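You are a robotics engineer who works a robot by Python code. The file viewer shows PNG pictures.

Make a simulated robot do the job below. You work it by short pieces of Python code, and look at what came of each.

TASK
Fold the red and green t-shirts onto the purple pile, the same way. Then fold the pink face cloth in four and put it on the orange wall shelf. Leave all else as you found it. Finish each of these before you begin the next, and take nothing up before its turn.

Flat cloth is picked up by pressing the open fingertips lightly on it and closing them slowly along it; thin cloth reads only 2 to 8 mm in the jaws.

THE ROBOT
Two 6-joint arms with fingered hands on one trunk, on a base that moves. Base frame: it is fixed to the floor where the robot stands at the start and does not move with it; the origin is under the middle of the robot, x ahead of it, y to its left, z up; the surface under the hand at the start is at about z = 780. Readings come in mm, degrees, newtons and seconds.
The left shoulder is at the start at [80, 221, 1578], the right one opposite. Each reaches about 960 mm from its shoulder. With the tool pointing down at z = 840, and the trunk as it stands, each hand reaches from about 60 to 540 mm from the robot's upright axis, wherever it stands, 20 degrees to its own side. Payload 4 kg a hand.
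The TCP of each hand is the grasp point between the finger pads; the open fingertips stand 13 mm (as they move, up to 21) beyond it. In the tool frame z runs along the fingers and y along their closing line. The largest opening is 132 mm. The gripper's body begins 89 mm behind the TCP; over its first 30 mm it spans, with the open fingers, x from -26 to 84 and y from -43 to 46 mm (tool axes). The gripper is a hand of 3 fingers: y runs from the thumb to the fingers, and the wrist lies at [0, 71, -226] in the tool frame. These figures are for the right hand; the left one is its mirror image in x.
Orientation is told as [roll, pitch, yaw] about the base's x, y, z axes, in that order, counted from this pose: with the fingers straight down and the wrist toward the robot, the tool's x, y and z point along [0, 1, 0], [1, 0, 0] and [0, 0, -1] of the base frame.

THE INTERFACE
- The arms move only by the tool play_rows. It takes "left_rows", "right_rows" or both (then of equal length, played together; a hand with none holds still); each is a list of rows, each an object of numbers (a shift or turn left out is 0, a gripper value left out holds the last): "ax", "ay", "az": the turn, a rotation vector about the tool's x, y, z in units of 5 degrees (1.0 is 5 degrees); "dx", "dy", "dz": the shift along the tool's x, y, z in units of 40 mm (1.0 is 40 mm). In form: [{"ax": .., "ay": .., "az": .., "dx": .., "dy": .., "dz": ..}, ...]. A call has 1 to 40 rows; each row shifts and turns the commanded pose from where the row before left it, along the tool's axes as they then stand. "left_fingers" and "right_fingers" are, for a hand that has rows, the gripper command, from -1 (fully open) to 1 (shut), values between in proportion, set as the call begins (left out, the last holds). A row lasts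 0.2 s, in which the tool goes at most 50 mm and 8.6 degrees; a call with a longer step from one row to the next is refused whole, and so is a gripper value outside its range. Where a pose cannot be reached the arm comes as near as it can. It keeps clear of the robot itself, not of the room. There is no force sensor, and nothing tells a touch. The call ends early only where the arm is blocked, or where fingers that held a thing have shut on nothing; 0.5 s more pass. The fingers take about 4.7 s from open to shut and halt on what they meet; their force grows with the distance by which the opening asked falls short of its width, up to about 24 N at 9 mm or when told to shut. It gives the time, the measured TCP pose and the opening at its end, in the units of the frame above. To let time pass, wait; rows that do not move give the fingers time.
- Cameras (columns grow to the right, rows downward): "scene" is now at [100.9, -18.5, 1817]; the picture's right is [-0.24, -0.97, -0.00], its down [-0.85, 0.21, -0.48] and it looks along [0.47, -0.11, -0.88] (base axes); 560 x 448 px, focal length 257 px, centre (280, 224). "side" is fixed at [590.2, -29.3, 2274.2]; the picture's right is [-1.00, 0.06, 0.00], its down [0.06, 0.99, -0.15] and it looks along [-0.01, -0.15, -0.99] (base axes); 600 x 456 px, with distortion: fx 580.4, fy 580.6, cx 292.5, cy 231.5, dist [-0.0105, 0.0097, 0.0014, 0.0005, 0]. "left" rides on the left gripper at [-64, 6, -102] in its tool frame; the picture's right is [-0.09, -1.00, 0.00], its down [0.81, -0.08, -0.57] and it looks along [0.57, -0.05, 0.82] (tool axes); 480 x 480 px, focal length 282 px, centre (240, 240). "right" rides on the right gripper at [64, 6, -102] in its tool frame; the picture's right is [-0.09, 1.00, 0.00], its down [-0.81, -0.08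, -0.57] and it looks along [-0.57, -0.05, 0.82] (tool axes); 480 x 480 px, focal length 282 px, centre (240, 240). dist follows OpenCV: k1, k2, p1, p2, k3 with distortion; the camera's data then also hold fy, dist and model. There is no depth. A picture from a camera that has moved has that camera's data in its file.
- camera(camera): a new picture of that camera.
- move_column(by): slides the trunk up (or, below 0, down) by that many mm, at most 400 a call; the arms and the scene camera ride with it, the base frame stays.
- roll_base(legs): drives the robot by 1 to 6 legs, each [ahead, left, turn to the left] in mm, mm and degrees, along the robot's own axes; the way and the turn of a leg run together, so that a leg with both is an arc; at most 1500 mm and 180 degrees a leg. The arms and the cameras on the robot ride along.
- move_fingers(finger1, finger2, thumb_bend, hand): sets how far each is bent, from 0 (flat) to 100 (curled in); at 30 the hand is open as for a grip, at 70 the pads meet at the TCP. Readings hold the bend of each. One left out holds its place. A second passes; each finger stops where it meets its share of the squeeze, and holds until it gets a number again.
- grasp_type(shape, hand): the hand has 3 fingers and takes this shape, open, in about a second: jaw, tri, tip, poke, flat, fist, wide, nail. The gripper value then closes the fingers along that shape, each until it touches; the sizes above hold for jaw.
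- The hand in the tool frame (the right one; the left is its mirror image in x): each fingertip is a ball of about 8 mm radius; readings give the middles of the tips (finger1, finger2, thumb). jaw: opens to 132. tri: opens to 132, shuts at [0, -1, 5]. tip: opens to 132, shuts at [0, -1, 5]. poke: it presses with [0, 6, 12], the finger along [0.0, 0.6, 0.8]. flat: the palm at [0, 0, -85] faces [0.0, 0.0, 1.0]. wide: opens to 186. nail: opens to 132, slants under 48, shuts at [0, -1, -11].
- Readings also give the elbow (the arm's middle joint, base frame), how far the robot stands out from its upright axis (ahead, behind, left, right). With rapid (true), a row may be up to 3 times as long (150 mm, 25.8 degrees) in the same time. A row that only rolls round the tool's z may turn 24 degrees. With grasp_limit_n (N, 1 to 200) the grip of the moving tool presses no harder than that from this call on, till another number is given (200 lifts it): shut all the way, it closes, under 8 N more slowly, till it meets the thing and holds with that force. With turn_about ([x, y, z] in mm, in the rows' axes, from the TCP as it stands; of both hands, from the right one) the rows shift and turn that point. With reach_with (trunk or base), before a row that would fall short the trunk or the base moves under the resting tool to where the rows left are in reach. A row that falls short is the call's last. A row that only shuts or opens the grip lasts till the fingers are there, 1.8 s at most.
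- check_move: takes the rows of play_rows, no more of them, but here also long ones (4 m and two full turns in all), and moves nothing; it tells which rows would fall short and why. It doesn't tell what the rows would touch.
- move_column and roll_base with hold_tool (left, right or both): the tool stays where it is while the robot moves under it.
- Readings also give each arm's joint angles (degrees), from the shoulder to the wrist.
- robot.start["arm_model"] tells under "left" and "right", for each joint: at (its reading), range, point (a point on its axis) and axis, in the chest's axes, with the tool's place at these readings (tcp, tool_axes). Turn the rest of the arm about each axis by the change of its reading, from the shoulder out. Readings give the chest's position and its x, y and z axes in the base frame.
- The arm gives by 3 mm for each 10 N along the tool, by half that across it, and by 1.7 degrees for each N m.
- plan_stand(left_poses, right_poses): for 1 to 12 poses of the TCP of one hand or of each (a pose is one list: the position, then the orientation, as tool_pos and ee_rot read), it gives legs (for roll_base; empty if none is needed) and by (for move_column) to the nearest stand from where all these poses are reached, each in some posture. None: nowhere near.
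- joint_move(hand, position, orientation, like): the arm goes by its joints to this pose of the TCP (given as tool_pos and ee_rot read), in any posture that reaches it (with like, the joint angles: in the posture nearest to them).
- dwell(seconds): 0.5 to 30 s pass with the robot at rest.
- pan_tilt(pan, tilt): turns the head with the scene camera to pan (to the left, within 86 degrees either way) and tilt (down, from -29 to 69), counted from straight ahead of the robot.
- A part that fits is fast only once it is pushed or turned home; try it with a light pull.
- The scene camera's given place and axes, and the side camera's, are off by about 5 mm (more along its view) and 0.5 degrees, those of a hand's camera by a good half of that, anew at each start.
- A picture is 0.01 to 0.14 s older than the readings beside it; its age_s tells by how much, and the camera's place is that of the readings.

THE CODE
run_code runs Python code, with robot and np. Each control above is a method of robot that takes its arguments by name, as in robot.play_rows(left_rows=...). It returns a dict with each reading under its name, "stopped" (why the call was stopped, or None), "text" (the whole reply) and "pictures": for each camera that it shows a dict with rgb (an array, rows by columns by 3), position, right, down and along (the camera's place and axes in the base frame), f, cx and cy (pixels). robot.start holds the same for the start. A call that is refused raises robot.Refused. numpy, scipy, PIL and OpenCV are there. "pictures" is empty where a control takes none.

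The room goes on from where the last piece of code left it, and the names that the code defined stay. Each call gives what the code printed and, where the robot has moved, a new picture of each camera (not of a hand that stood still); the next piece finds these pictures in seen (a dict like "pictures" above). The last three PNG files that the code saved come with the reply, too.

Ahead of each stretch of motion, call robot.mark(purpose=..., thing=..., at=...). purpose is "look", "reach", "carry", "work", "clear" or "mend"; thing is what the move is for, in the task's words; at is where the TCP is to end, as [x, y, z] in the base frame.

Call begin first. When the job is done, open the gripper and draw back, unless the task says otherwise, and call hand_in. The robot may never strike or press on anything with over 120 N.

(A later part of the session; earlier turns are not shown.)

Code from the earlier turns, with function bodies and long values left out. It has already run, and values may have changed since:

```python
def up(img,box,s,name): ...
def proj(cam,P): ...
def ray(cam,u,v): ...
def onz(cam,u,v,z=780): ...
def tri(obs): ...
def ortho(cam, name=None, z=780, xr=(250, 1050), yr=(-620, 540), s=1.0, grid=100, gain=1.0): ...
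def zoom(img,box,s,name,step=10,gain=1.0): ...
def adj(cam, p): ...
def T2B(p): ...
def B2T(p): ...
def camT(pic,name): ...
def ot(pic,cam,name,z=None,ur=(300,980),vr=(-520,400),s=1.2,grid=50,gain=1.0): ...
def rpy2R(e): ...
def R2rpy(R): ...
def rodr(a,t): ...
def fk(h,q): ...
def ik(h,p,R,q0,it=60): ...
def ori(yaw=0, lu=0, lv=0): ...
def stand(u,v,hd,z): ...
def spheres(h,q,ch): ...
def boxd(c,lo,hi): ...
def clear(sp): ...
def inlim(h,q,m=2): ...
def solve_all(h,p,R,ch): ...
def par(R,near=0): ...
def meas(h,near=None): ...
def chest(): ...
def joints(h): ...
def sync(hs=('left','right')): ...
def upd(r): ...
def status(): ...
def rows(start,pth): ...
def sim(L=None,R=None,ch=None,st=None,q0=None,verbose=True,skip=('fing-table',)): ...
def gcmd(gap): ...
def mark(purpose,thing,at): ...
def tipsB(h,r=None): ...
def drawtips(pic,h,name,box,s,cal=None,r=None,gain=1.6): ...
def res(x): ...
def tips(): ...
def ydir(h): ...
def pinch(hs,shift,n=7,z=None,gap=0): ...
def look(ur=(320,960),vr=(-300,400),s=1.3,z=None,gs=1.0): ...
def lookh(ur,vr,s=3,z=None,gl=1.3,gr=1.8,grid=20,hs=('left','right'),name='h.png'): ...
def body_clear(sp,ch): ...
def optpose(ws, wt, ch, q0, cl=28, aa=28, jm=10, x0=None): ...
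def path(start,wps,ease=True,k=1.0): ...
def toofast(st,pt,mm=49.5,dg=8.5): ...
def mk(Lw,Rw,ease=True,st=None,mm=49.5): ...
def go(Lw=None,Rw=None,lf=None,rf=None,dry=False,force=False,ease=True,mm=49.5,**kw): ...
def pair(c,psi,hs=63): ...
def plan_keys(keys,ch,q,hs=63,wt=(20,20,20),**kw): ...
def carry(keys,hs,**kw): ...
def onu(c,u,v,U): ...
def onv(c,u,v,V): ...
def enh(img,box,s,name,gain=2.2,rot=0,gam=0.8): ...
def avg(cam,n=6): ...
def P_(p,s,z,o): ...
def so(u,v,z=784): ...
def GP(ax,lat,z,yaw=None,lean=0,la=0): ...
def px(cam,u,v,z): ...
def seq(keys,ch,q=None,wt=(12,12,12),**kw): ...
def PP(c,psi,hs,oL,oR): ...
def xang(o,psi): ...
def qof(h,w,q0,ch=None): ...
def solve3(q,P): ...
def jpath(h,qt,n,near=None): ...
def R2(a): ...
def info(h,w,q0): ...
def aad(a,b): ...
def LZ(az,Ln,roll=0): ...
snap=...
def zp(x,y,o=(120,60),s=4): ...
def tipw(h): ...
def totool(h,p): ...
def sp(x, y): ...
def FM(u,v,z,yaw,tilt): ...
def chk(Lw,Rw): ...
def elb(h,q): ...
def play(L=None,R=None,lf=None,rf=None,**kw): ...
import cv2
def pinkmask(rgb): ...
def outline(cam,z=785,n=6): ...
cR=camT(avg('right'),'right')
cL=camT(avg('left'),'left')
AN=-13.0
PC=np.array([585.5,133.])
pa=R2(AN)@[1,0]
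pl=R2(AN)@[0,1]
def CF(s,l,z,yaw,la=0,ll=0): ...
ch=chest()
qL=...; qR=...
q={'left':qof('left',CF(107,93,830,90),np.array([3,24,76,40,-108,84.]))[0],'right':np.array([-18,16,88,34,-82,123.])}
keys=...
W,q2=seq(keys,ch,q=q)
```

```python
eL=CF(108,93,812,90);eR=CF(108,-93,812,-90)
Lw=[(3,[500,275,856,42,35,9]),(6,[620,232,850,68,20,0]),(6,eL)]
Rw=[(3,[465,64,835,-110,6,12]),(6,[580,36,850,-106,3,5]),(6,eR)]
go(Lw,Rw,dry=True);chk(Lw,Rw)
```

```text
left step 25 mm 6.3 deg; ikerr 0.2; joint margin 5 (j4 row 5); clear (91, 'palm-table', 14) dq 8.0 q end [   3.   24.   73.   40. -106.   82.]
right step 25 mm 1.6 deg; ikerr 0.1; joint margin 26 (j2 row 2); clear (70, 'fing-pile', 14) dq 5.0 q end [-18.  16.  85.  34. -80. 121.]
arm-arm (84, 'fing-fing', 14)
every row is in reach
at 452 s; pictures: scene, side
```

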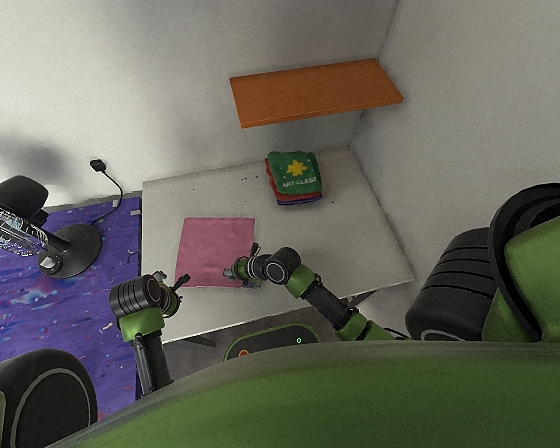

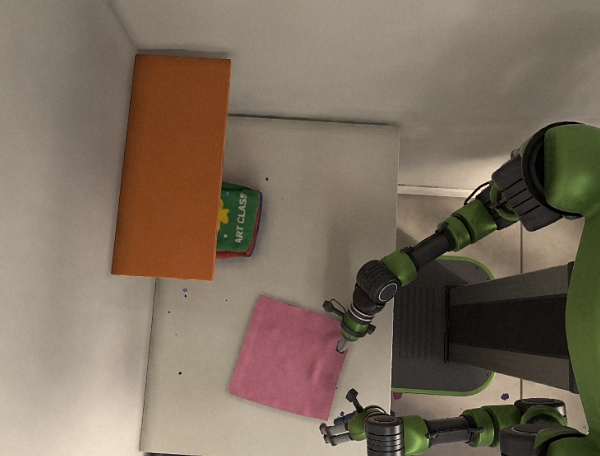

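```python
Rw=[(3,[459,66,830,-111,6,13]),(6,[575,37,850,-106,3,5]),(6,eR)]
mark('reach','far corners of the pink face cloth',eL)
go(Lw,Rw,lf=gcmd(34),rf=gcmd(34))
status()
cR=camT(avg('right'),'right');cL=camT(avg('left'),'left')
for h,c in(('left',cL),('right',cR)):
    ot(avg(h),h,h+'.png',785,(620,780),(140,300) if h=='left' else(-70,90),4,20,gain=1.6)
    print(np.round(tipw(h)))
look(ur=(380,780),vr=(-80,340),s=1.8,gs=1.4)
```

```text
left step 25 mm 6.3 deg; ikerr 0.2; joint margin 5 (j4 row 5); clear (91, 'palm-table', 14) dq 8.0 q end [   3.   24.   73.   40. -106.   82.]
right step 26 mm 1.9 deg; ikerr 0.1; joint margin 26 (j2 row 3); clear (70, 'fing-pile', 14) dq 5.0 q end [-18.  16.  85.  34. -80. 121.]
arm-arm (84, 'fing-fing', 14)
left [711.3 199.5 812.2  77.1   0.1   0.2] err [-0.4  0.1  0.2  0.1  0.1  0.2] gap 33.7 q [   3.   23.   75.   40. -106.   83.]
right [ 669.5   17.9  811.2 -103.2   -0.2   -0.1] err [-0.3 -0.2 -0.8 -0.2 -0.2 -0.1] gap 34.0 q [-18.  15.  87.  34. -80. 122.]
t 455.9 chest [ 123.   21. 1359.] base [118.  24.] 0.0
[[729. 221. 806.]
 [705. 227. 806.]
 [706. 174. 808.]]
[[675.  -9. 806.]
 [652.  -4. 806.]
 [676.  43. 807.]]
at 456 s; pictures: scene, right, left, side, left.png, right.png, o.png
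```

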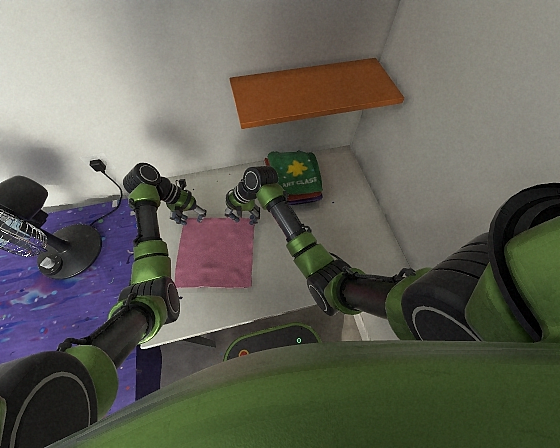

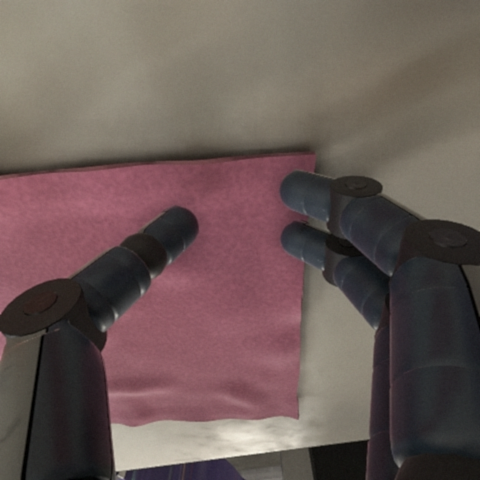

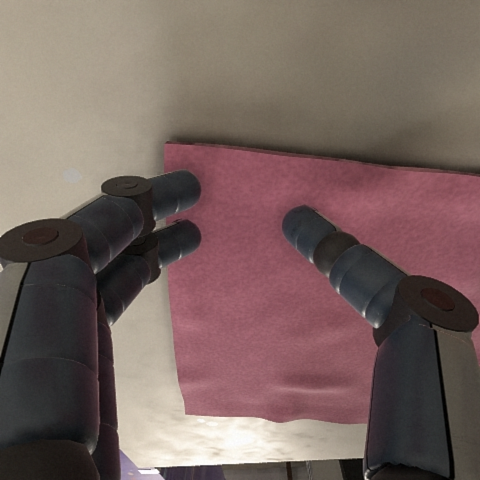

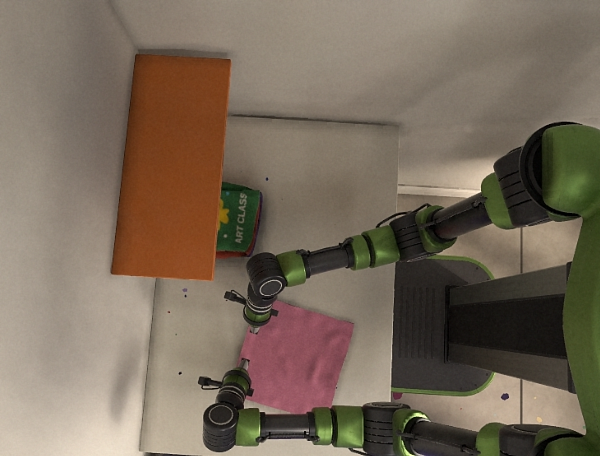

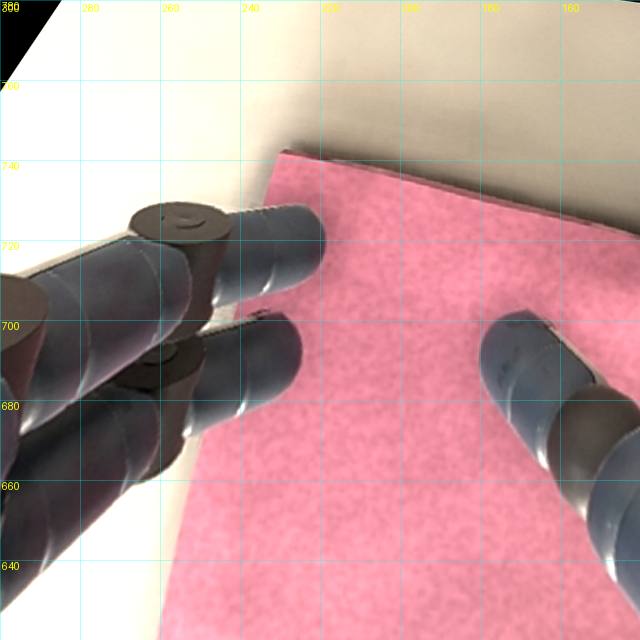

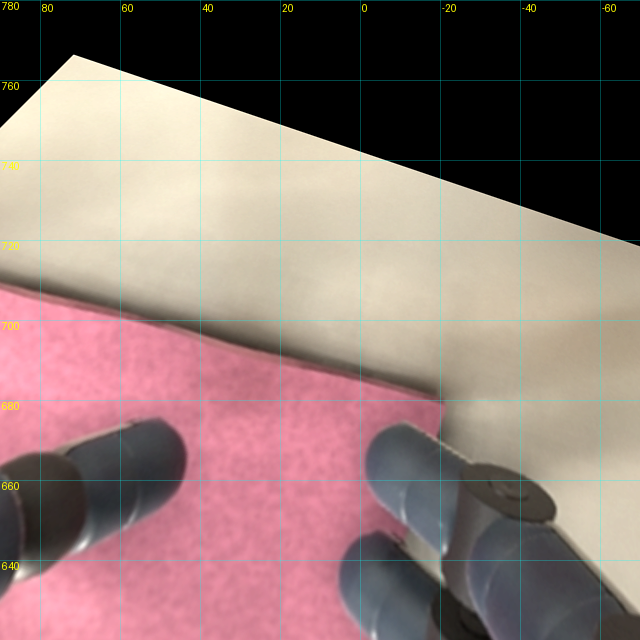

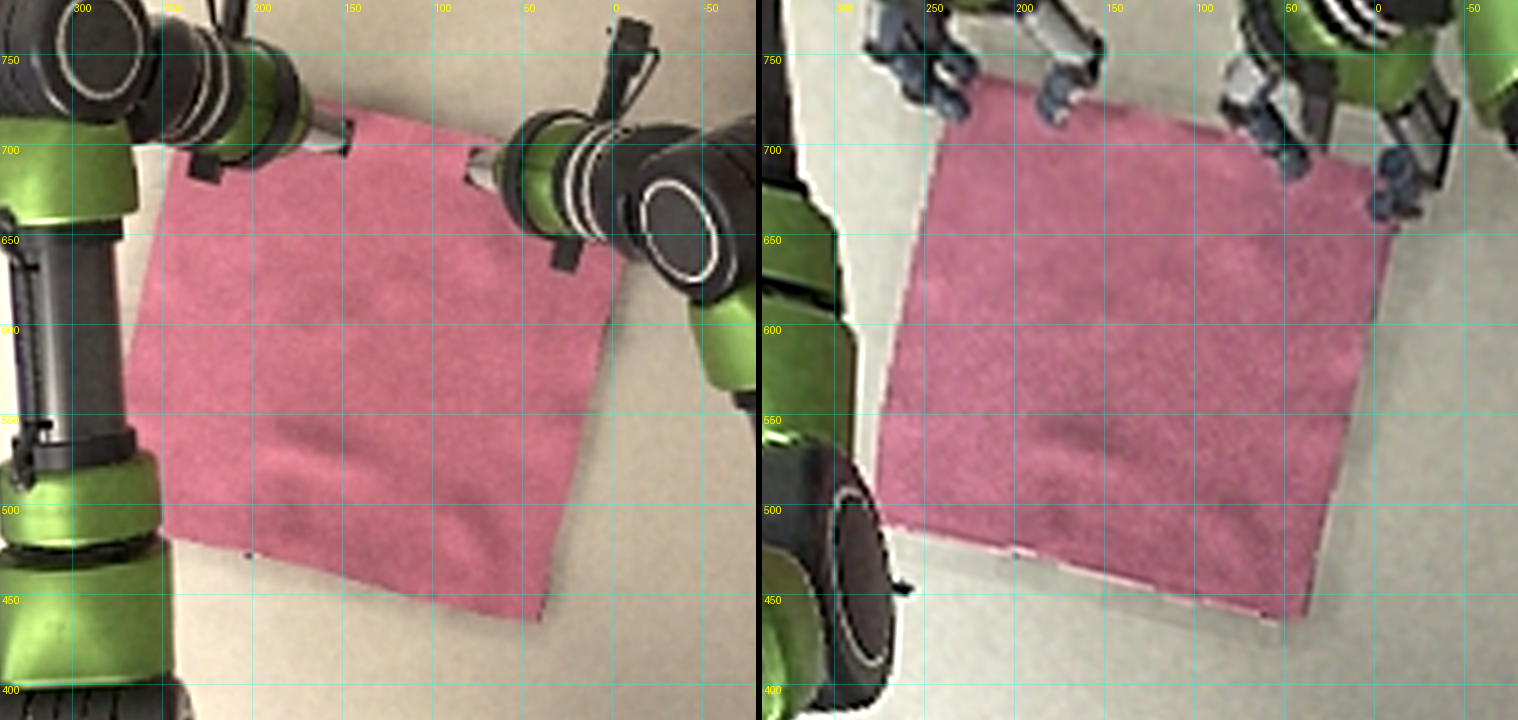

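```python
pL=CF(108,93,794.5,90);pR=CF(106,-92.5,795,-90)
go([(3,pL)],[(3,pR)])
mark('work','far corners of the pink face cloth',pL)
pinch(('left','right'),-14,n=7,z={'left':793.3,'right':793.8})
status();tips()
go([(4,CF(104,79,822,90,4))],[(4,CF(102,-78.5,822,-90,4))])
status();tips();snap(2)
```

```text
left step 8 mm 0.0 deg; ikerr 0.1; joint margin 10 (j4 row 0); clear (73, 'palm-table', 2) dq 1.0 q end [   3.   24.   71.   39. -104.   81.]
right step 8 mm 0.0 deg; ikerr 0.1; joint margin 36 (j4 row 0); clear (71, 'fing-pile', 0) dq 1.0 q end [-18.  15.  84.  34. -78. 120.]
arm-arm (84, 'fing-fing', 0)
left step 4 mm 0.0 deg; ikerr 0.1; joint margin 12 (j4 row 0); clear (72, 'palm-table', 0) dq 0.0 q end [   1.   23.   71.   40. -103.   82.]
right step 4 mm 0.0 deg; ikerr 0.1; joint margin 38 (j4 row 0); clear (73, 'palm-table', 0) dq 0.0 q end [-20.  16.  82.  34. -76. 121.]
arm-arm (56, 'fing-fing', 5)
left [709.7 185.8 797.   77.    0.2   0.1] err [ 1.1  0.1  3.7 -0.   0.2  0.1] gap 0.0 q [   1.   23.   73.   40. -103.   82.]
right [ 671.5   32.   796.9 -103.2   -0.1    0.1] err [ 0.4 -0.7  3.1 -0.2 -0.1  0.1] gap 0.0 q [-20.  16.  83.  34. -77. 122.]
t 459.3 chest [ 121.   20. 1359.] base [118.  24.] 0.0
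left [[-12.0, 5.3, 5.1], [12.1, 4.0, 4.8], [0.2, -11.8, 4.7]] [71.0, 71.0, 68.0]
right [[12.7, 5.5, 4.8], [-12.0, 5.0, 6.1], [-0.3, -11.4, 3.6]] [71.0, 71.0, 69.0]
left step 10 mm 1.4 deg; ikerr 0.1; joint margin 10 (j4 row 3); clear (77, 'palm-table', 0) dq 3.0 q end [   2.   20.   80.   41. -105.   83.]
right step 10 mm 1.4 deg; ikerr 0.0; joint margin 37 (j4 row 3); clear (77, 'palm-table', 0) dq 3.0 q end [-21.  14.  89.  31. -78. 123.]
arm-arm (56, 'fing-fing', 0)
left [704.4 186.8 822.   77.1   3.7  -0.8] err [-0.2  0.3 -0.   0.1 -0.2  0.1] gap 0.0 q [   2.   20.   82.   41. -105.   84.]
right [ 667.4   33.3  821.7 -103.1    3.8   -0.9] err [ 0.2 -0.3 -0.3 -0.1 -0.1  0. ] gap 0.0 q [-21.  14.  90.  31. -78. 123.]
t 461.4 chest [ 123.   21. 1359.] base [118.  24.] 0.0
left [[-11.9, 3.9, 5.0], [12.1, 4.0, 4.8], [0.2, -11.8, 4.7]] [71.0, 71.0, 68.0]
right [[12.0, 5.3, 4.6], [-12.1, 4.9, 5.3], [-0.2, -11.0, 4.2]] [71.0, 71.0, 68.0]
at 461 s; pictures: scene, right, left, side, all.png
```

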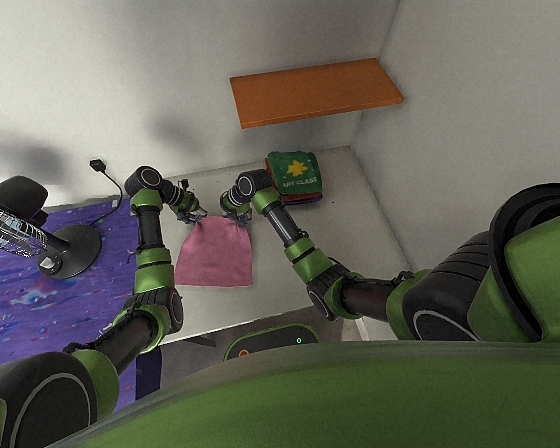

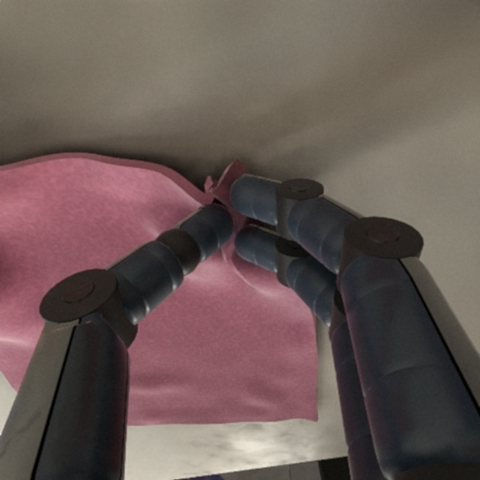

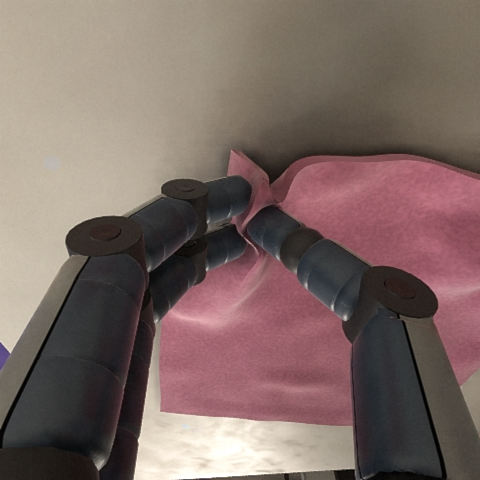

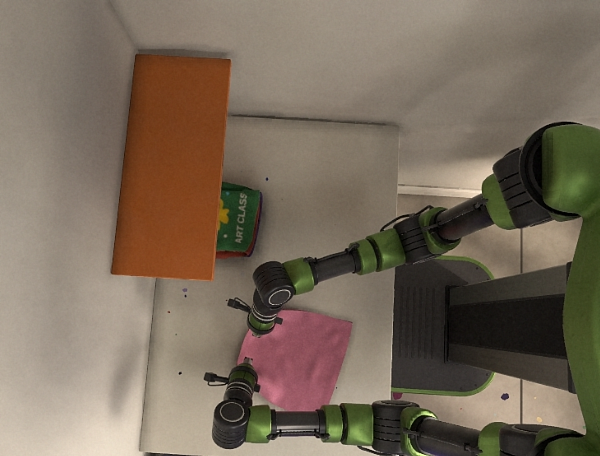

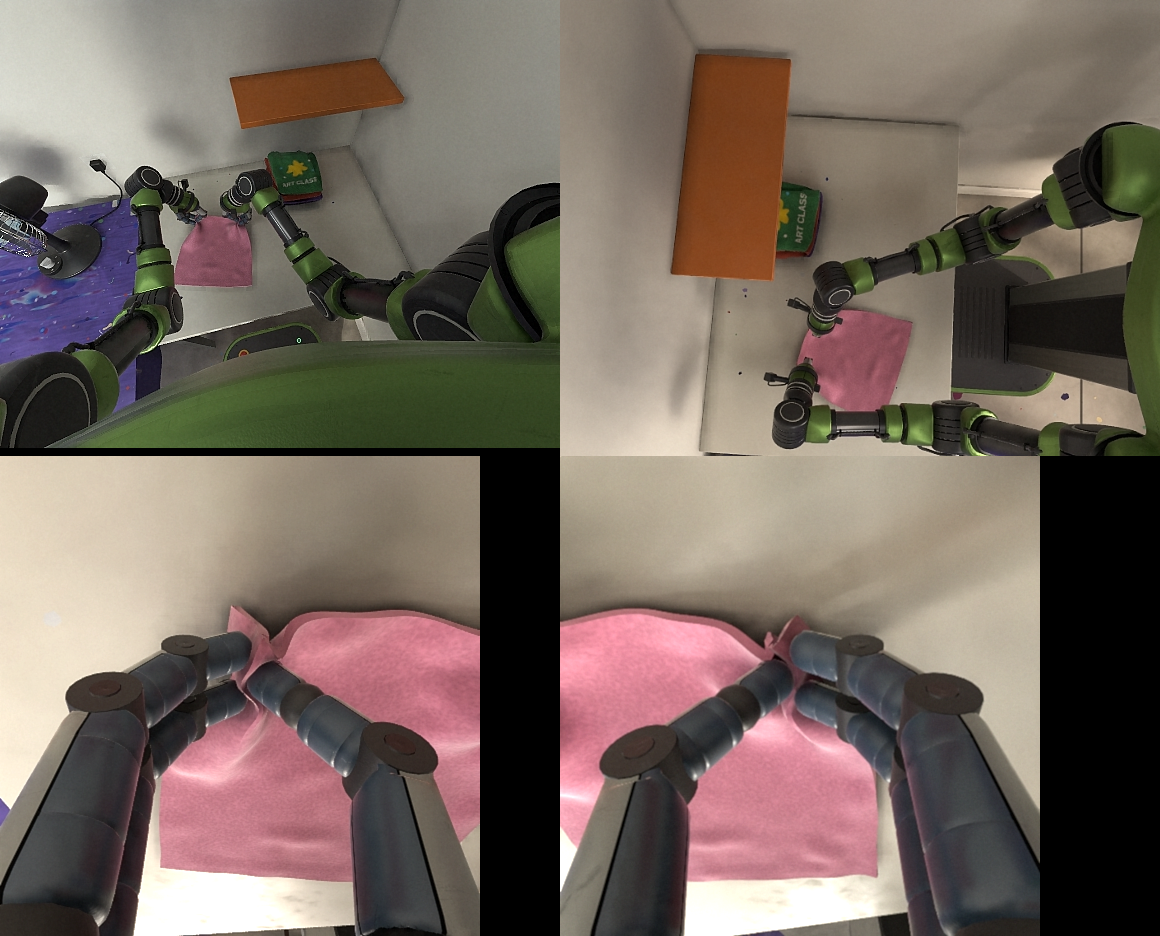

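```python
def FK1(s,z,la,lL,yR,hs=86): return CF(s,hs,z,90,la,lL),CF(s,-hs,z,yR,la,0)
ks=[(4,FK1(66,868,18,4,-90,83)),(4,FK1(0,888,31,9,-88,85)),(5,FK1(-58,862,43,15,-85))]
Lw=[(n,k[0]) for n,k in ks];Rw=[(n,k[1]) for n,k in ks]
chk(Lw+[(4,FK1(-92,826,50,21,-80)[0])],Rw+[(4,FK1(-92,826,50,21,-80)[1])])
mark('work','first fold of the pink face cloth',Lw[-1][1])
go(Lw,Rw)
status();tips()
look(ur=(380,780),vr=(-80,340),s=1.8,gs=1.4)
```

```text
left hand would fall short: row 15, 16, 17 (row 15: the arm would meet the robot's body; short by 9.0 mm and 2.0 degrees; the last pose is in reach with the trunk moved by 150.0 mm; with reach_with the robot looks for a place from which the rows are in reach)
left step 20 mm 4.8 deg; ikerr 0.2; joint margin 10 (j4 row 1); clear (107, 'palm-table', 0) dq 8.0 q end [ 11. -28. 129.  41. -78.  50.]
right step 19 mm 4.6 deg; ikerr 0.1; joint margin 25 (j2 row 9); clear (90, 'fing-pile', 0) dq 6.0 q end [-57. -17. 120. -17. -52. 142.]
arm-arm (54, 'palm-palm', 11)
left [548.1 230.  861.6  76.7  45.4   4.9] err [-0.3  0.2 -0.4 -0.3  0.1 -0. ] gap 0.0 q [ 11. -28. 129.  41. -78.  49.]
right [509.6  62.  861.6 -98.1  41.5  -9.6] err [ 0.  -0.3 -0.4 -0.1 -0.4  0.1] gap 0.0 q [-57. -16. 120. -17. -53. 143.]
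t 464.7 chest [ 120.   20. 1359.] base [118.  24.] 0.0
left [[-11.6, 4.8, 5.4], [12.1, 4.0, 4.8], [-0.1, -9.8, 2.6]] [71.0, 71.0, 68.0]
right [[12.0, 5.3, 4.6], [-11.9, 4.0, 5.4], [-0.2, -11.0, 4.2]] [71.0, 71.0, 68.0]
at 465 s; pictures: scene, right, left, side, o.png
```

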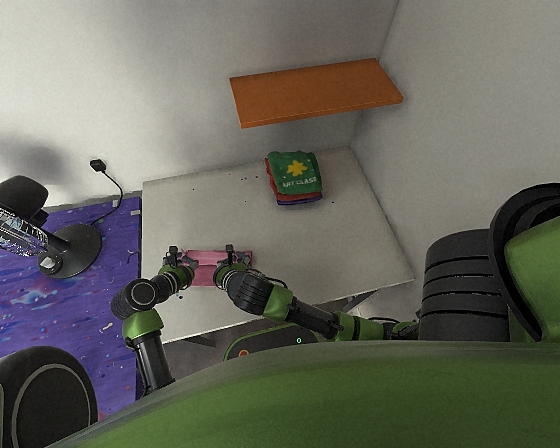

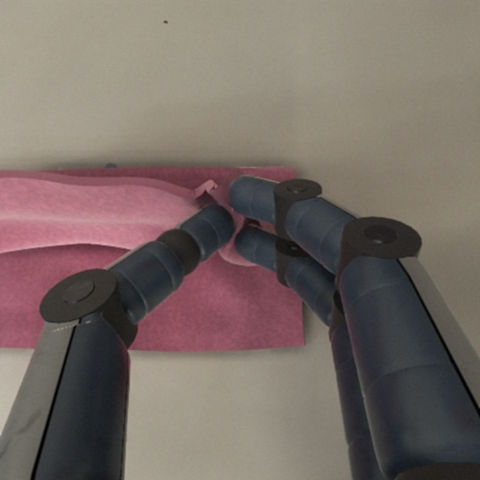

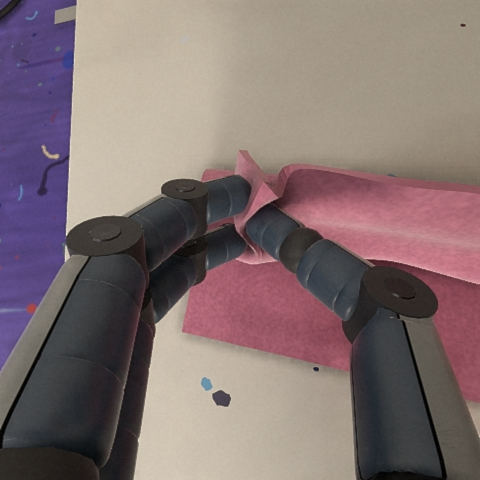

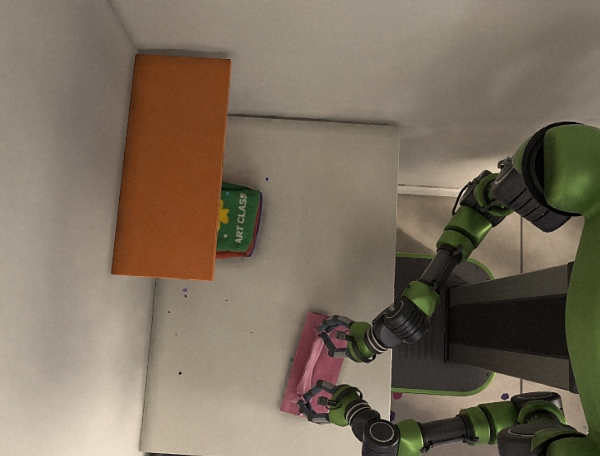

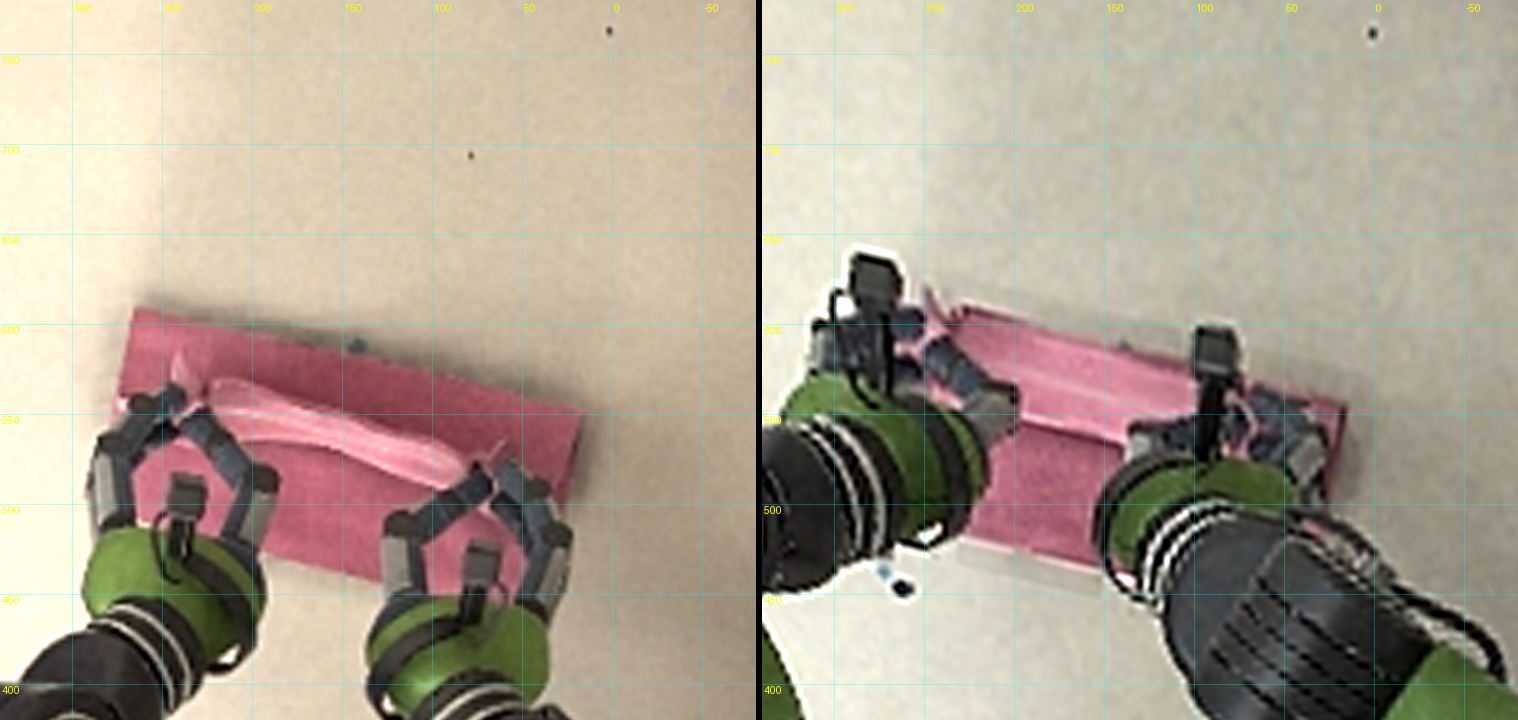

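```python
def SL(p): d=np.array(p[:2])-PC;return np.round([d@pa,d@pl],1)
cR=camT(avg('right'),'right');cL=camT(avg('left'),'left')
print('C',SL(onz(cL,183,333,785)),'B',SL(onz(cR,304,345,785)),'foldL',SL(onz(cL,203,171,790)),'foldR',SL(onz(cR,295,167,790)))
c0=chest()
for dz in(0,80,150):
  ch2=(c0[0]+[0,0,dz],c0[1])
  for la in(60,72):
    for lL,yL in((20,90),(30,90),(30,105)):
        w=CF(-78,86,845,yL,la,lL);q,e=qof('left',w,joints('left'),ch2);sL=spheres('left',q,ch2)
        wr=CF(-78,-86,845,-82,la,0);qr,er=qof('right',wr,joints('right'),ch2);sR=spheres('right',qr,ch2)
        print(dz,la,lL,yL,np.round(q),round(e,1),'body',round(min(body_clear(sL,ch2))),'| R',np.round(qr),round(er,1),round(min(body_clear(sR,ch2))),aad(sL,sR))
```

```text
C [-122.8  130.5] B [-124.3 -127.1] foldL [ -7.5 135.7] foldR [  -4.2 -124.3]
0 60 20 90 [ 17. -37. 121.  56. -59.  19.] 0.0 body -13 | R [-69. -19. 111. -47. -46. 161.] 0.0 103 (47, 'palm-palm')
0 60 30 90 [  3. -39. 122.  44. -41.  28.] 0.1 body 31 | R [-69. -19. 111. -47. -46. 161.] 0.0 103 (31, 'palm-palm')
0 60 30 105 [  5. -40. 119.  63. -37.  23.] 0.0 body 23 | R [-69. -19. 111. -47. -46. 161.] 0.0 103 (31, 'palm-palm')
0 72 20 90 [ 23. -37. 114.  72. -60.  -5.] 0.1 body -36 | R [-74. -18. 103. -68. -46. 174.] 0.0 112 (51, 'palm-palm')
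0 72 30 90 [ 10. -39. 114.  71. -40.  -5.] 0.1 body 5 | R [-74. -18. 103. -68. -46. 174.] 0.0 112 (36, 'palm-palm')
0 72 30 105 [ 13. -39. 111.  89. -43. -10.] 0.0 body -4 | R [-74. -18. 103. -68. -46. 174.] 0.0 112 (36, 'palm-palm')
80 60 20 90 [ 17. -33. 106.  63. -53.   6.] 0.0 body -7 | R [-69. -17.  95. -59. -38. 177.] 0.0 115 (47, 'palm-palm')
80 60 30 90 [  3. -35. 106.  56. -34.  14.] 0.1 body 32 | R [-69. -17.  95. -59. -38. 177.] 0.0 115 (31, 'palm-palm')
80 60 30 105 [  6. -35. 103.  78. -33.   4.] 0.0 body 25 | R [-69. -17.  95. -59. -38. 177.] 0.0 115 (31, 'palm-palm')
80 72 20 90 [ 23. -32.  97.  79. -57. -18.] 0.0 body -24 | R [-74. -15.  86. -82. -42. 193.] 0.0 113 (51, 'palm-palm')
80 72 30 90 [ 10. -34.  97.  85. -37. -23.] 0.1 body 10 | R [-74. -15.  86. -82. -42. 193.] 0.0 113 (36, 'palm-palm')
80 72 30 105 [ 13. -33.  93. 101. -44. -26.] 0.0 body 4 | R [-74. -15.  86. -82. -42. 193.] 0.0 113 (36, 'palm-palm')
150 60 20 90 [ 17. -28.  90.  71. -49.  -6.] 0.1 body 1 | R [-69. -12.  79. -75. -33. 196.] 0.0 111 (47, 'palm-palm')
150 60 30 90 [  3. -29.  90.  72. -29.  -5.] 0.0 body 34 | R [-69. -12.  79. -75. -33. 196.] 0.0 111 (31, 'palm-palm')
150 60 30 105 [  6. -29.  86.  95. -32. -16.] 0.1 body 28 | R [-69. -12.  79. -75. -33. 196.] 0.0 111 (31, 'palm-palm')
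150 72 20 90 [ 23. -25.  79.  87. -56. -31.] 0.0 body -4 | R [-74.  -8.  67. -96. -42. 212.] 0.0 110 (51, 'palm-palm')
150 72 30 90 [ 11. -27.  79. 100. -38. -41.] 0.1 body 18 | R [-74.  -8.  67. -96. -42. 212.] 0.0 110 (36, 'palm-palm')
150 72 30 105 [ 13. -25.  74. 112. -47. -42.] 0.0 body 15 | R [-74.  -8.  67. -96. -42. 212.] 0.0 110 (36, 'palm-palm')
at 465 s; pictures: none, as the robot has not moved
```

```python
wL=CF(-67,87,848,88,66,32);wR=CF(-67,-87,848,-76,67,0)
Lw=[(7,wL)];Rw=[(7,wR)]
go(Lw,Rw,dry=True);chk(Lw,Rw)
```

```text
left step 4 mm 6.1 deg; ikerr 0.1; joint margin 19 (j2 row 0); clear (56, 'palm-table', 6) dq 9.0 q end [  2. -38. 118.  50. -35.  19.]
right step 4 mm 5.5 deg; ikerr 0.1; joint margin 16 (j5 row 6); clear (66, 'palm-table', 6) dq 8.0 q end [-69. -19. 108. -52. -45. 156.]
arm-arm (33, 'palm-palm', 5)
every row is in reach
at 465 s; pictures: scene, side
```

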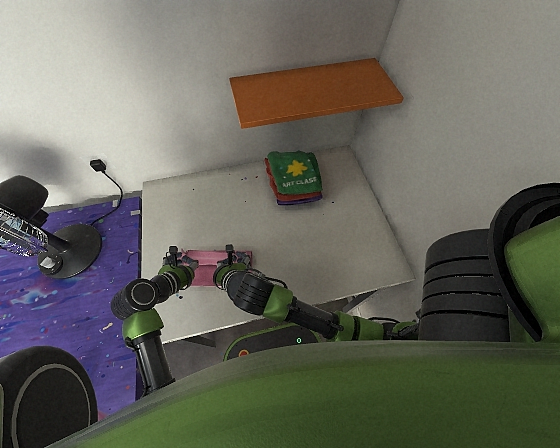

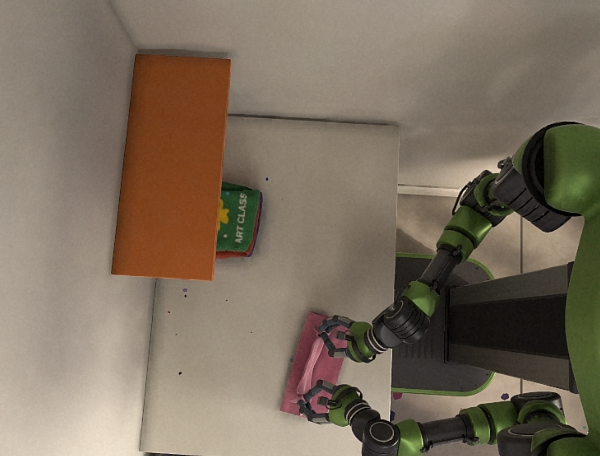

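```python
mark('work','first fold of the pink face cloth',wL)
go(Lw,Rw)
status();tips()
look(ur=(380,680),vr=(-20,330),s=2.2,gs=1.4)
```

```text
left step 4 mm 6.1 deg; ikerr 0.1; joint margin 19 (j2 row 0); clear (56, 'palm-table', 6) dq 9.0 q end [  2. -38. 118.  50. -35.  19.]
right step 4 mm 5.5 deg; ikerr 0.1; joint margin 16 (j5 row 6); clear (66, 'palm-table', 6) dq 8.0 q end [-69. -19. 108. -52. -45. 156.]
arm-arm (33, 'palm-palm', 5)
left [538.2 233.  848.   74.8  71.8  16.2] err [-1.6  0.2 -0.  -0.2  0.3 -0.1] gap 0.4 q [  3. -39. 118.  52. -36.  16.]
right [501.1  63.8 847.8 -89.2  65.1 -15.2] err [ 0.4  0.5 -0.2 -0.2 -0.2 -0.2] gap 0.0 q [-70. -18. 108. -52. -46. 157.]
t 467.2 chest [ 120.   20. 1359.] base [118.  24.] 0.0
left [[-11.6, 4.8, 5.4], [12.1, 4.0, 4.8], [-0.1, -9.8, 2.6]] [71.0, 71.0, 68.0]
right [[11.7, 0.9, 4.0], [-11.9, 4.0, 5.4], [-0.5, -11.1, 1.9]] [73.0, 72.0, 68.0]
at 467 s; pictures: scene, right, left, side, o.png
```

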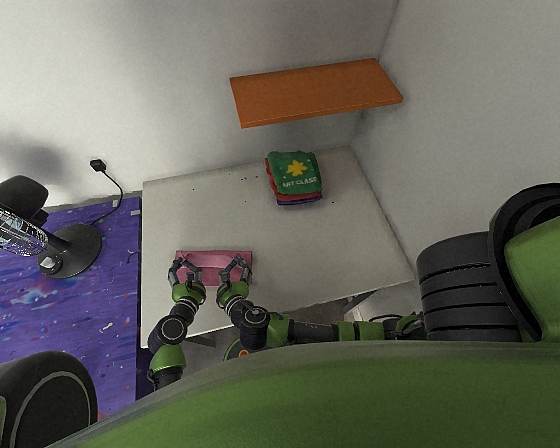

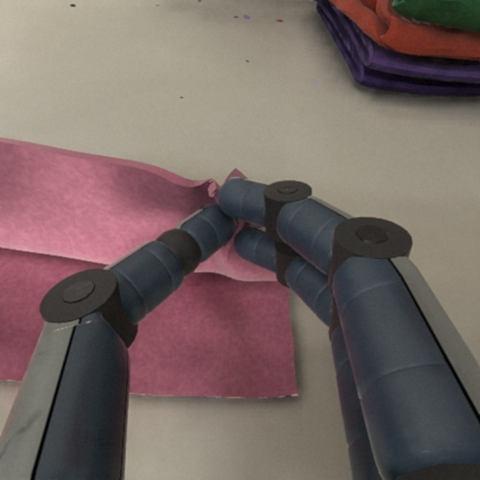

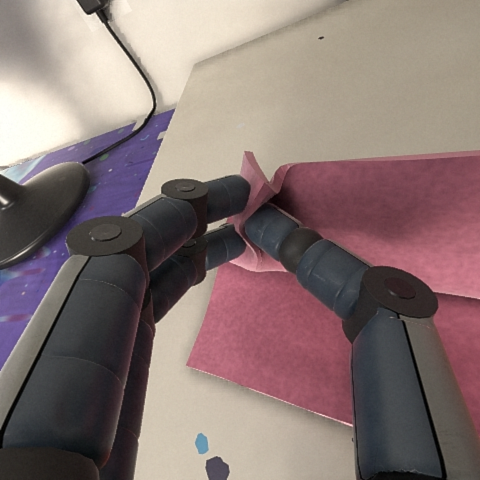

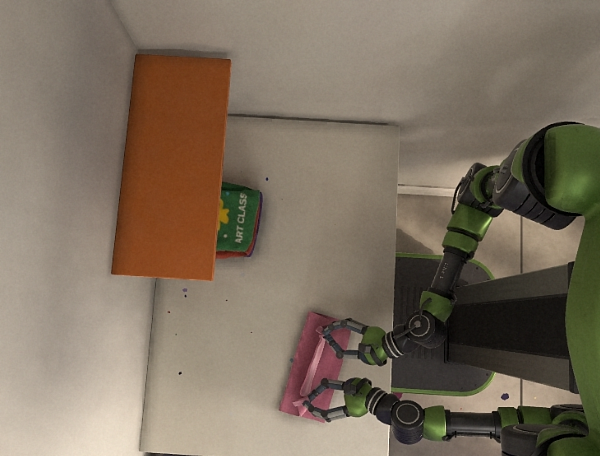

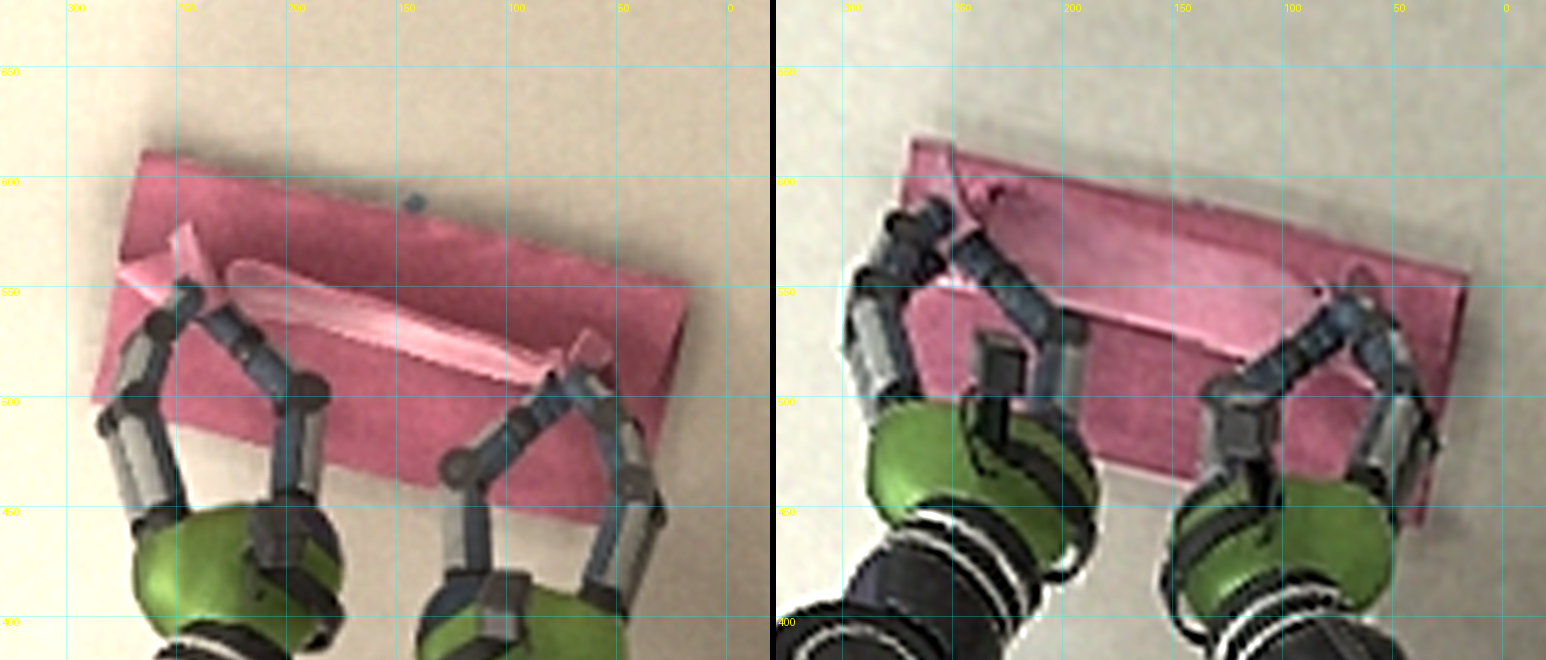

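```python
go([(3,CF(-58,89,846,88,66,32))],[(3,CF(-57,-88,846,-76,67,0))])
mark('clear','pink face cloth',CF(-60,93,852,88))
go([(6,CF(-62,93,852,88,66,32))],[(6,CF(-62,-92,852,-76,67,0))],lf=gcmd(44),rf=gcmd(44))
status();tips()
look(ur=(380,680),vr=(-20,330),s=2.2,gs=1.4)
```

```text
left step 5 mm 0.0 deg; ikerr 0.0; joint margin 28 (j1 row 0); clear (54, 'palm-table', 1) dq 1.0 q end [  2. -37. 117.  49. -35.  19.]
right step 5 mm 0.0 deg; ikerr 0.1; joint margin 16 (j5 row 0); clear (64, 'palm-table', 2) dq 1.0 q end [-67. -19. 108. -50. -43. 154.]
arm-arm (33, 'palm-palm', 0)
left step 2 mm 0.0 deg; ikerr 0.1; joint margin 29 (j2 row 5); clear (54, 'palm-table', 0) dq 1.0 q end [  4. -37. 118.  50. -37.  18.]
right step 2 mm 0.0 deg; ikerr 0.0; joint margin 18 (j5 row 0); clear (65, 'palm-table', 0) dq 0.0 q end [-68. -19. 109. -50. -44. 154.]
arm-arm (36, 'palm-palm', 0)
left [545.6 237.2 852.1  74.7  71.8  16.2] err [-0.4 -0.4  0.1 -0.3  0.3 -0.1] gap 45.5 q [  5. -38. 119.  51. -38.  16.]
right [504.7  56.8 852.  -89.2  65.1 -15.2] err [ 0.3 -0.5 -0.  -0.2 -0.2 -0.2] gap 44.4 q [-68. -19. 110. -51. -45. 155.]
t 470.4 chest [ 120.   20. 1359.] base [118.  24.] 0.0
left [[-12.2, 29.7, 5.1], [12.1, 30.4, 5.2], [0.0, -32.7, 3.6]] [57.0, 57.0, 56.0]
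right [[11.5, 30.0, 5.1], [-12.2, 29.7, 4.4], [-0.2, -31.6, 3.8]] [57.0, 57.0, 56.0]
at 470 s; pictures: scene, right, left, side, o.png
```

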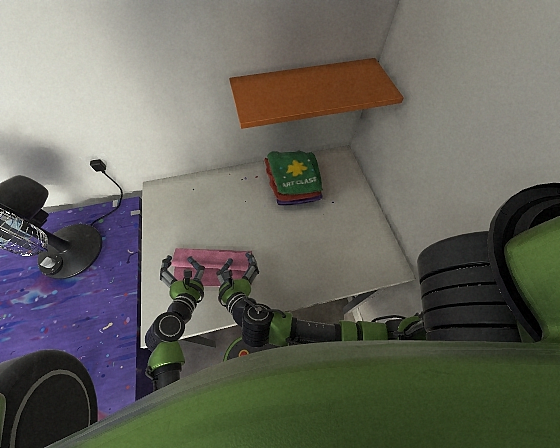

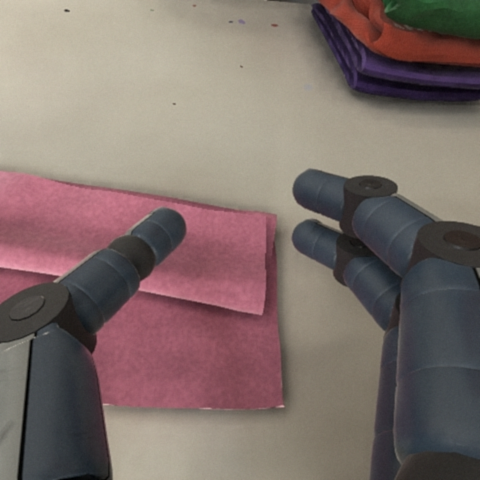

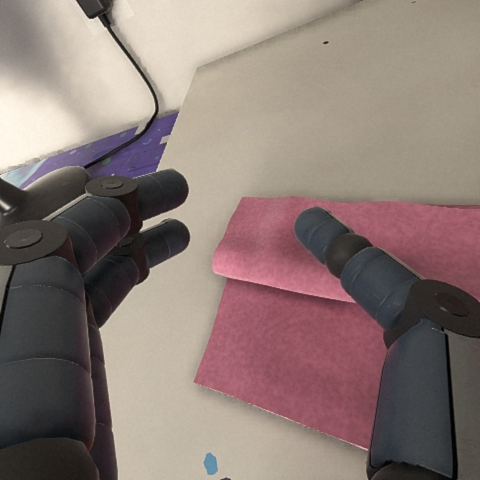

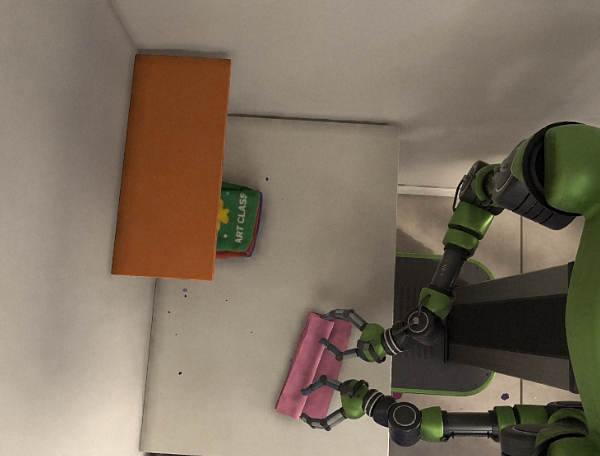

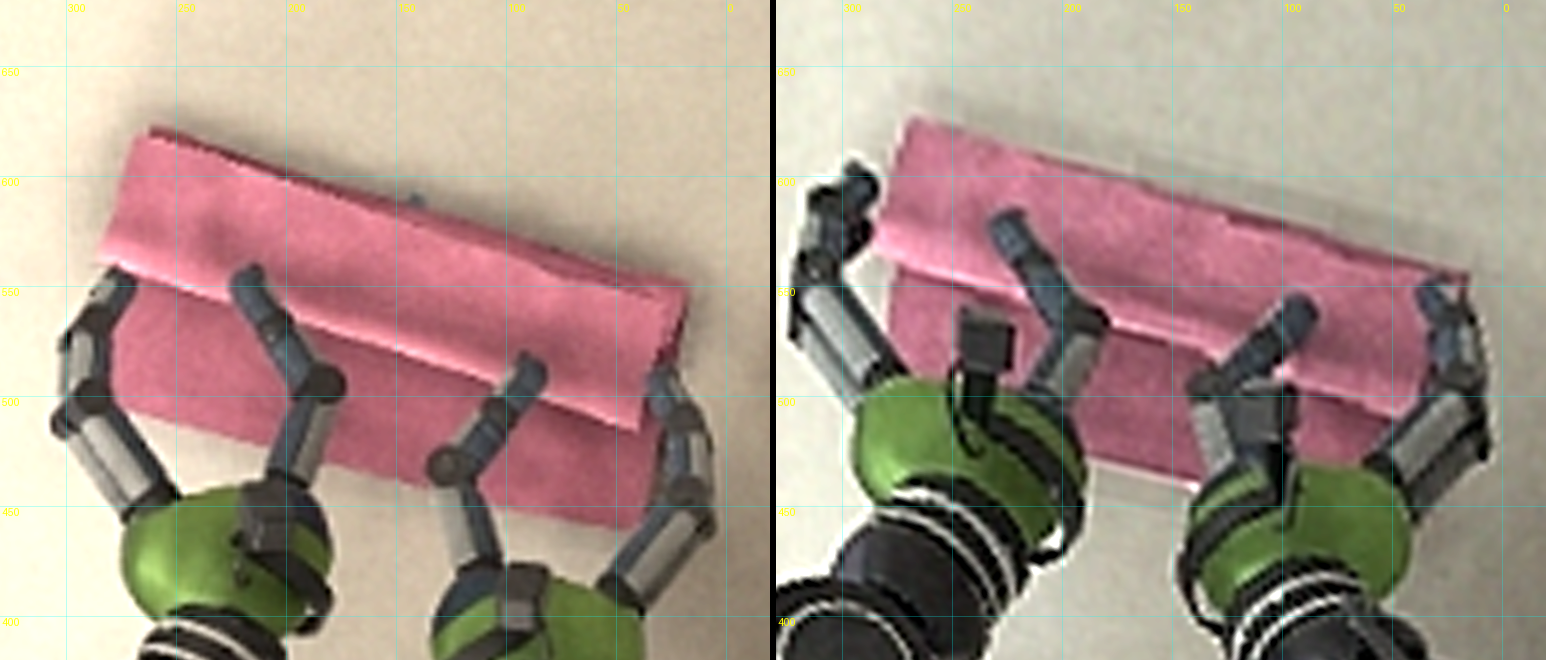

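```python
cR=camT(avg('right'),'right');cL=camT(avg('left'),'left')
print('C',SL(onz(cL,194,382,785)),'B',SL(onz(cR,285,405,785)),'ZL',SL(onz(cL,213,274,795)),'ZR',SL(onz(cR,264,315,792)))
ch=chest()
for y in(90,100,110):
    w=CF(-103,95,795,y);q,e=qof('left',w,np.array([10,-10,110,45,-105,70.]));print(y,np.round(w),np.round(q),e,round(min(body_clear(spheres('left',q,ch),ch))))
w=CF(-104,-92,795,-90);q,e=qof('right',w,np.array([-30,-10,110,35,-80,130.]));print(np.round(w),np.round(q),round(min(body_clear(spheres('right',q,ch),ch))))
```

```text
C [-122.8  130.5] B [-123.6 -128.3] ZL [-60.4 138.3] ZR [ -80.  -115.3]
90 [507. 249. 795.  77.   0.   0.] [  13.   -7.  109.   40. -116.   78.] 0.06404493136853114 103
100 [507. 249. 795.  87.   0.   0.] [  14.   -9.  111.   41. -110.   85.] 0.06096633374938325 93
110 [507. 249. 795.  97.   0.   0.] [  14.  -11.  113.   41. -104.   93.] 0.0003016275442117557 82
[ 463.   67.  795. -103.    0.    0.] [-38.  -9. 112.  25. -71. 140.] 93
at 470 s; pictures: none, as the robot has not moved
```

```python
eL=CF(-101,95,810,101);eR=CF(-103,-93,810,-90)
Lw=[(6,CF(-80,95,856,94,36,16)),(7,eL)];Rw=[(6,CF(-82,-93,856,-83,34,0)),(7,eR)]
go(Lw,Rw,dry=True);chk(Lw,Rw)
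q={'left':qof('left',eL,np.array([14,-9,111,41,-110,85.]))[0],'right':qof('right',eR,np.array([-38,-9,112,25,-71,140.]))[0]}
def FK2(s,z,la=0,lc=5,hs=86,yL=100): return CF(s,lc+hs,z,yL,la),CF(s,lc-hs,z,-90,la)
W,_=seq([FK2(-70,860,10),FK2(-10,905,15),FK2(55,945,15),FK2(105,922,15),FK2(140,888,15),FK2(90,850,10),FK2(25,802,0)],ch,q=q)
```

```text
left step 10 mm 7.6 deg; ikerr 0.1; joint margin 3 (j4 row 12); clear (63, 'palm-table', 0) dq 10.0 q end [  14.   -8.  113.   42. -112.   88.]
right step 10 mm 7.4 deg; ikerr 0.1; joint margin 19 (j5 row 0); clear (73, 'palm-table', 0) dq 10.0 q end [-38.  -9. 114.  25. -74. 141.]
arm-arm (44, 'palm-palm', 0)
every row is in reach
[538. 237. 860.  88.  11.  -2.] [ 499.   70.  860. -103.   10.   -2.] 0.0 [  13.   -9.  121.   46. -109.   87.] [-40.  -7. 120.  17. -75. 141.]
[596. 224. 905.  87.  15.  -3.] [ 558.   56.  905. -103.   15.   -3.] 0.0 [  10.   -0.  120.   48. -109.   92.] [-35.  -0. 120.  17. -81. 136.]
[660. 209. 945.  88.  15.  -3.] [ 621.   42.  945. -103.   15.   -3.] 0.0 [   7.   11.  114.   48. -109.   98.] [-28.   9. 116.  21. -88. 132.]
[708. 198. 922.  87.  15.  -3.] [ 670.   30.  922. -103.   15.   -3.] 0.0 [   5.   16.  102.   46. -104.   94.] [-23.  13. 107.  24. -84. 126.]
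[742. 190. 888.  87.  15.  -3.] [ 704.   23.  888. -103.   15.   -3.] 0.0 [  4.  19.  91.  44. -98.  90.] [-21.  15.  98.  26. -79. 121.]
[694. 201. 850.  87.  10.  -2.] [ 655.   34.  850. -103.   10.   -2.] 0.0 [   5.   14.   93.   43. -100.   90.] [-23.  10.  99.  27. -77. 124.]
[630. 216. 802.  87.   0.   0.] [ 592.   48.  802. -103.    0.    0.] 0.0 [   6.    9.   92.   41. -105.   91.] [-25.   6.  96.  31. -77. 128.]
at 470 s; pictures: scene, side
```

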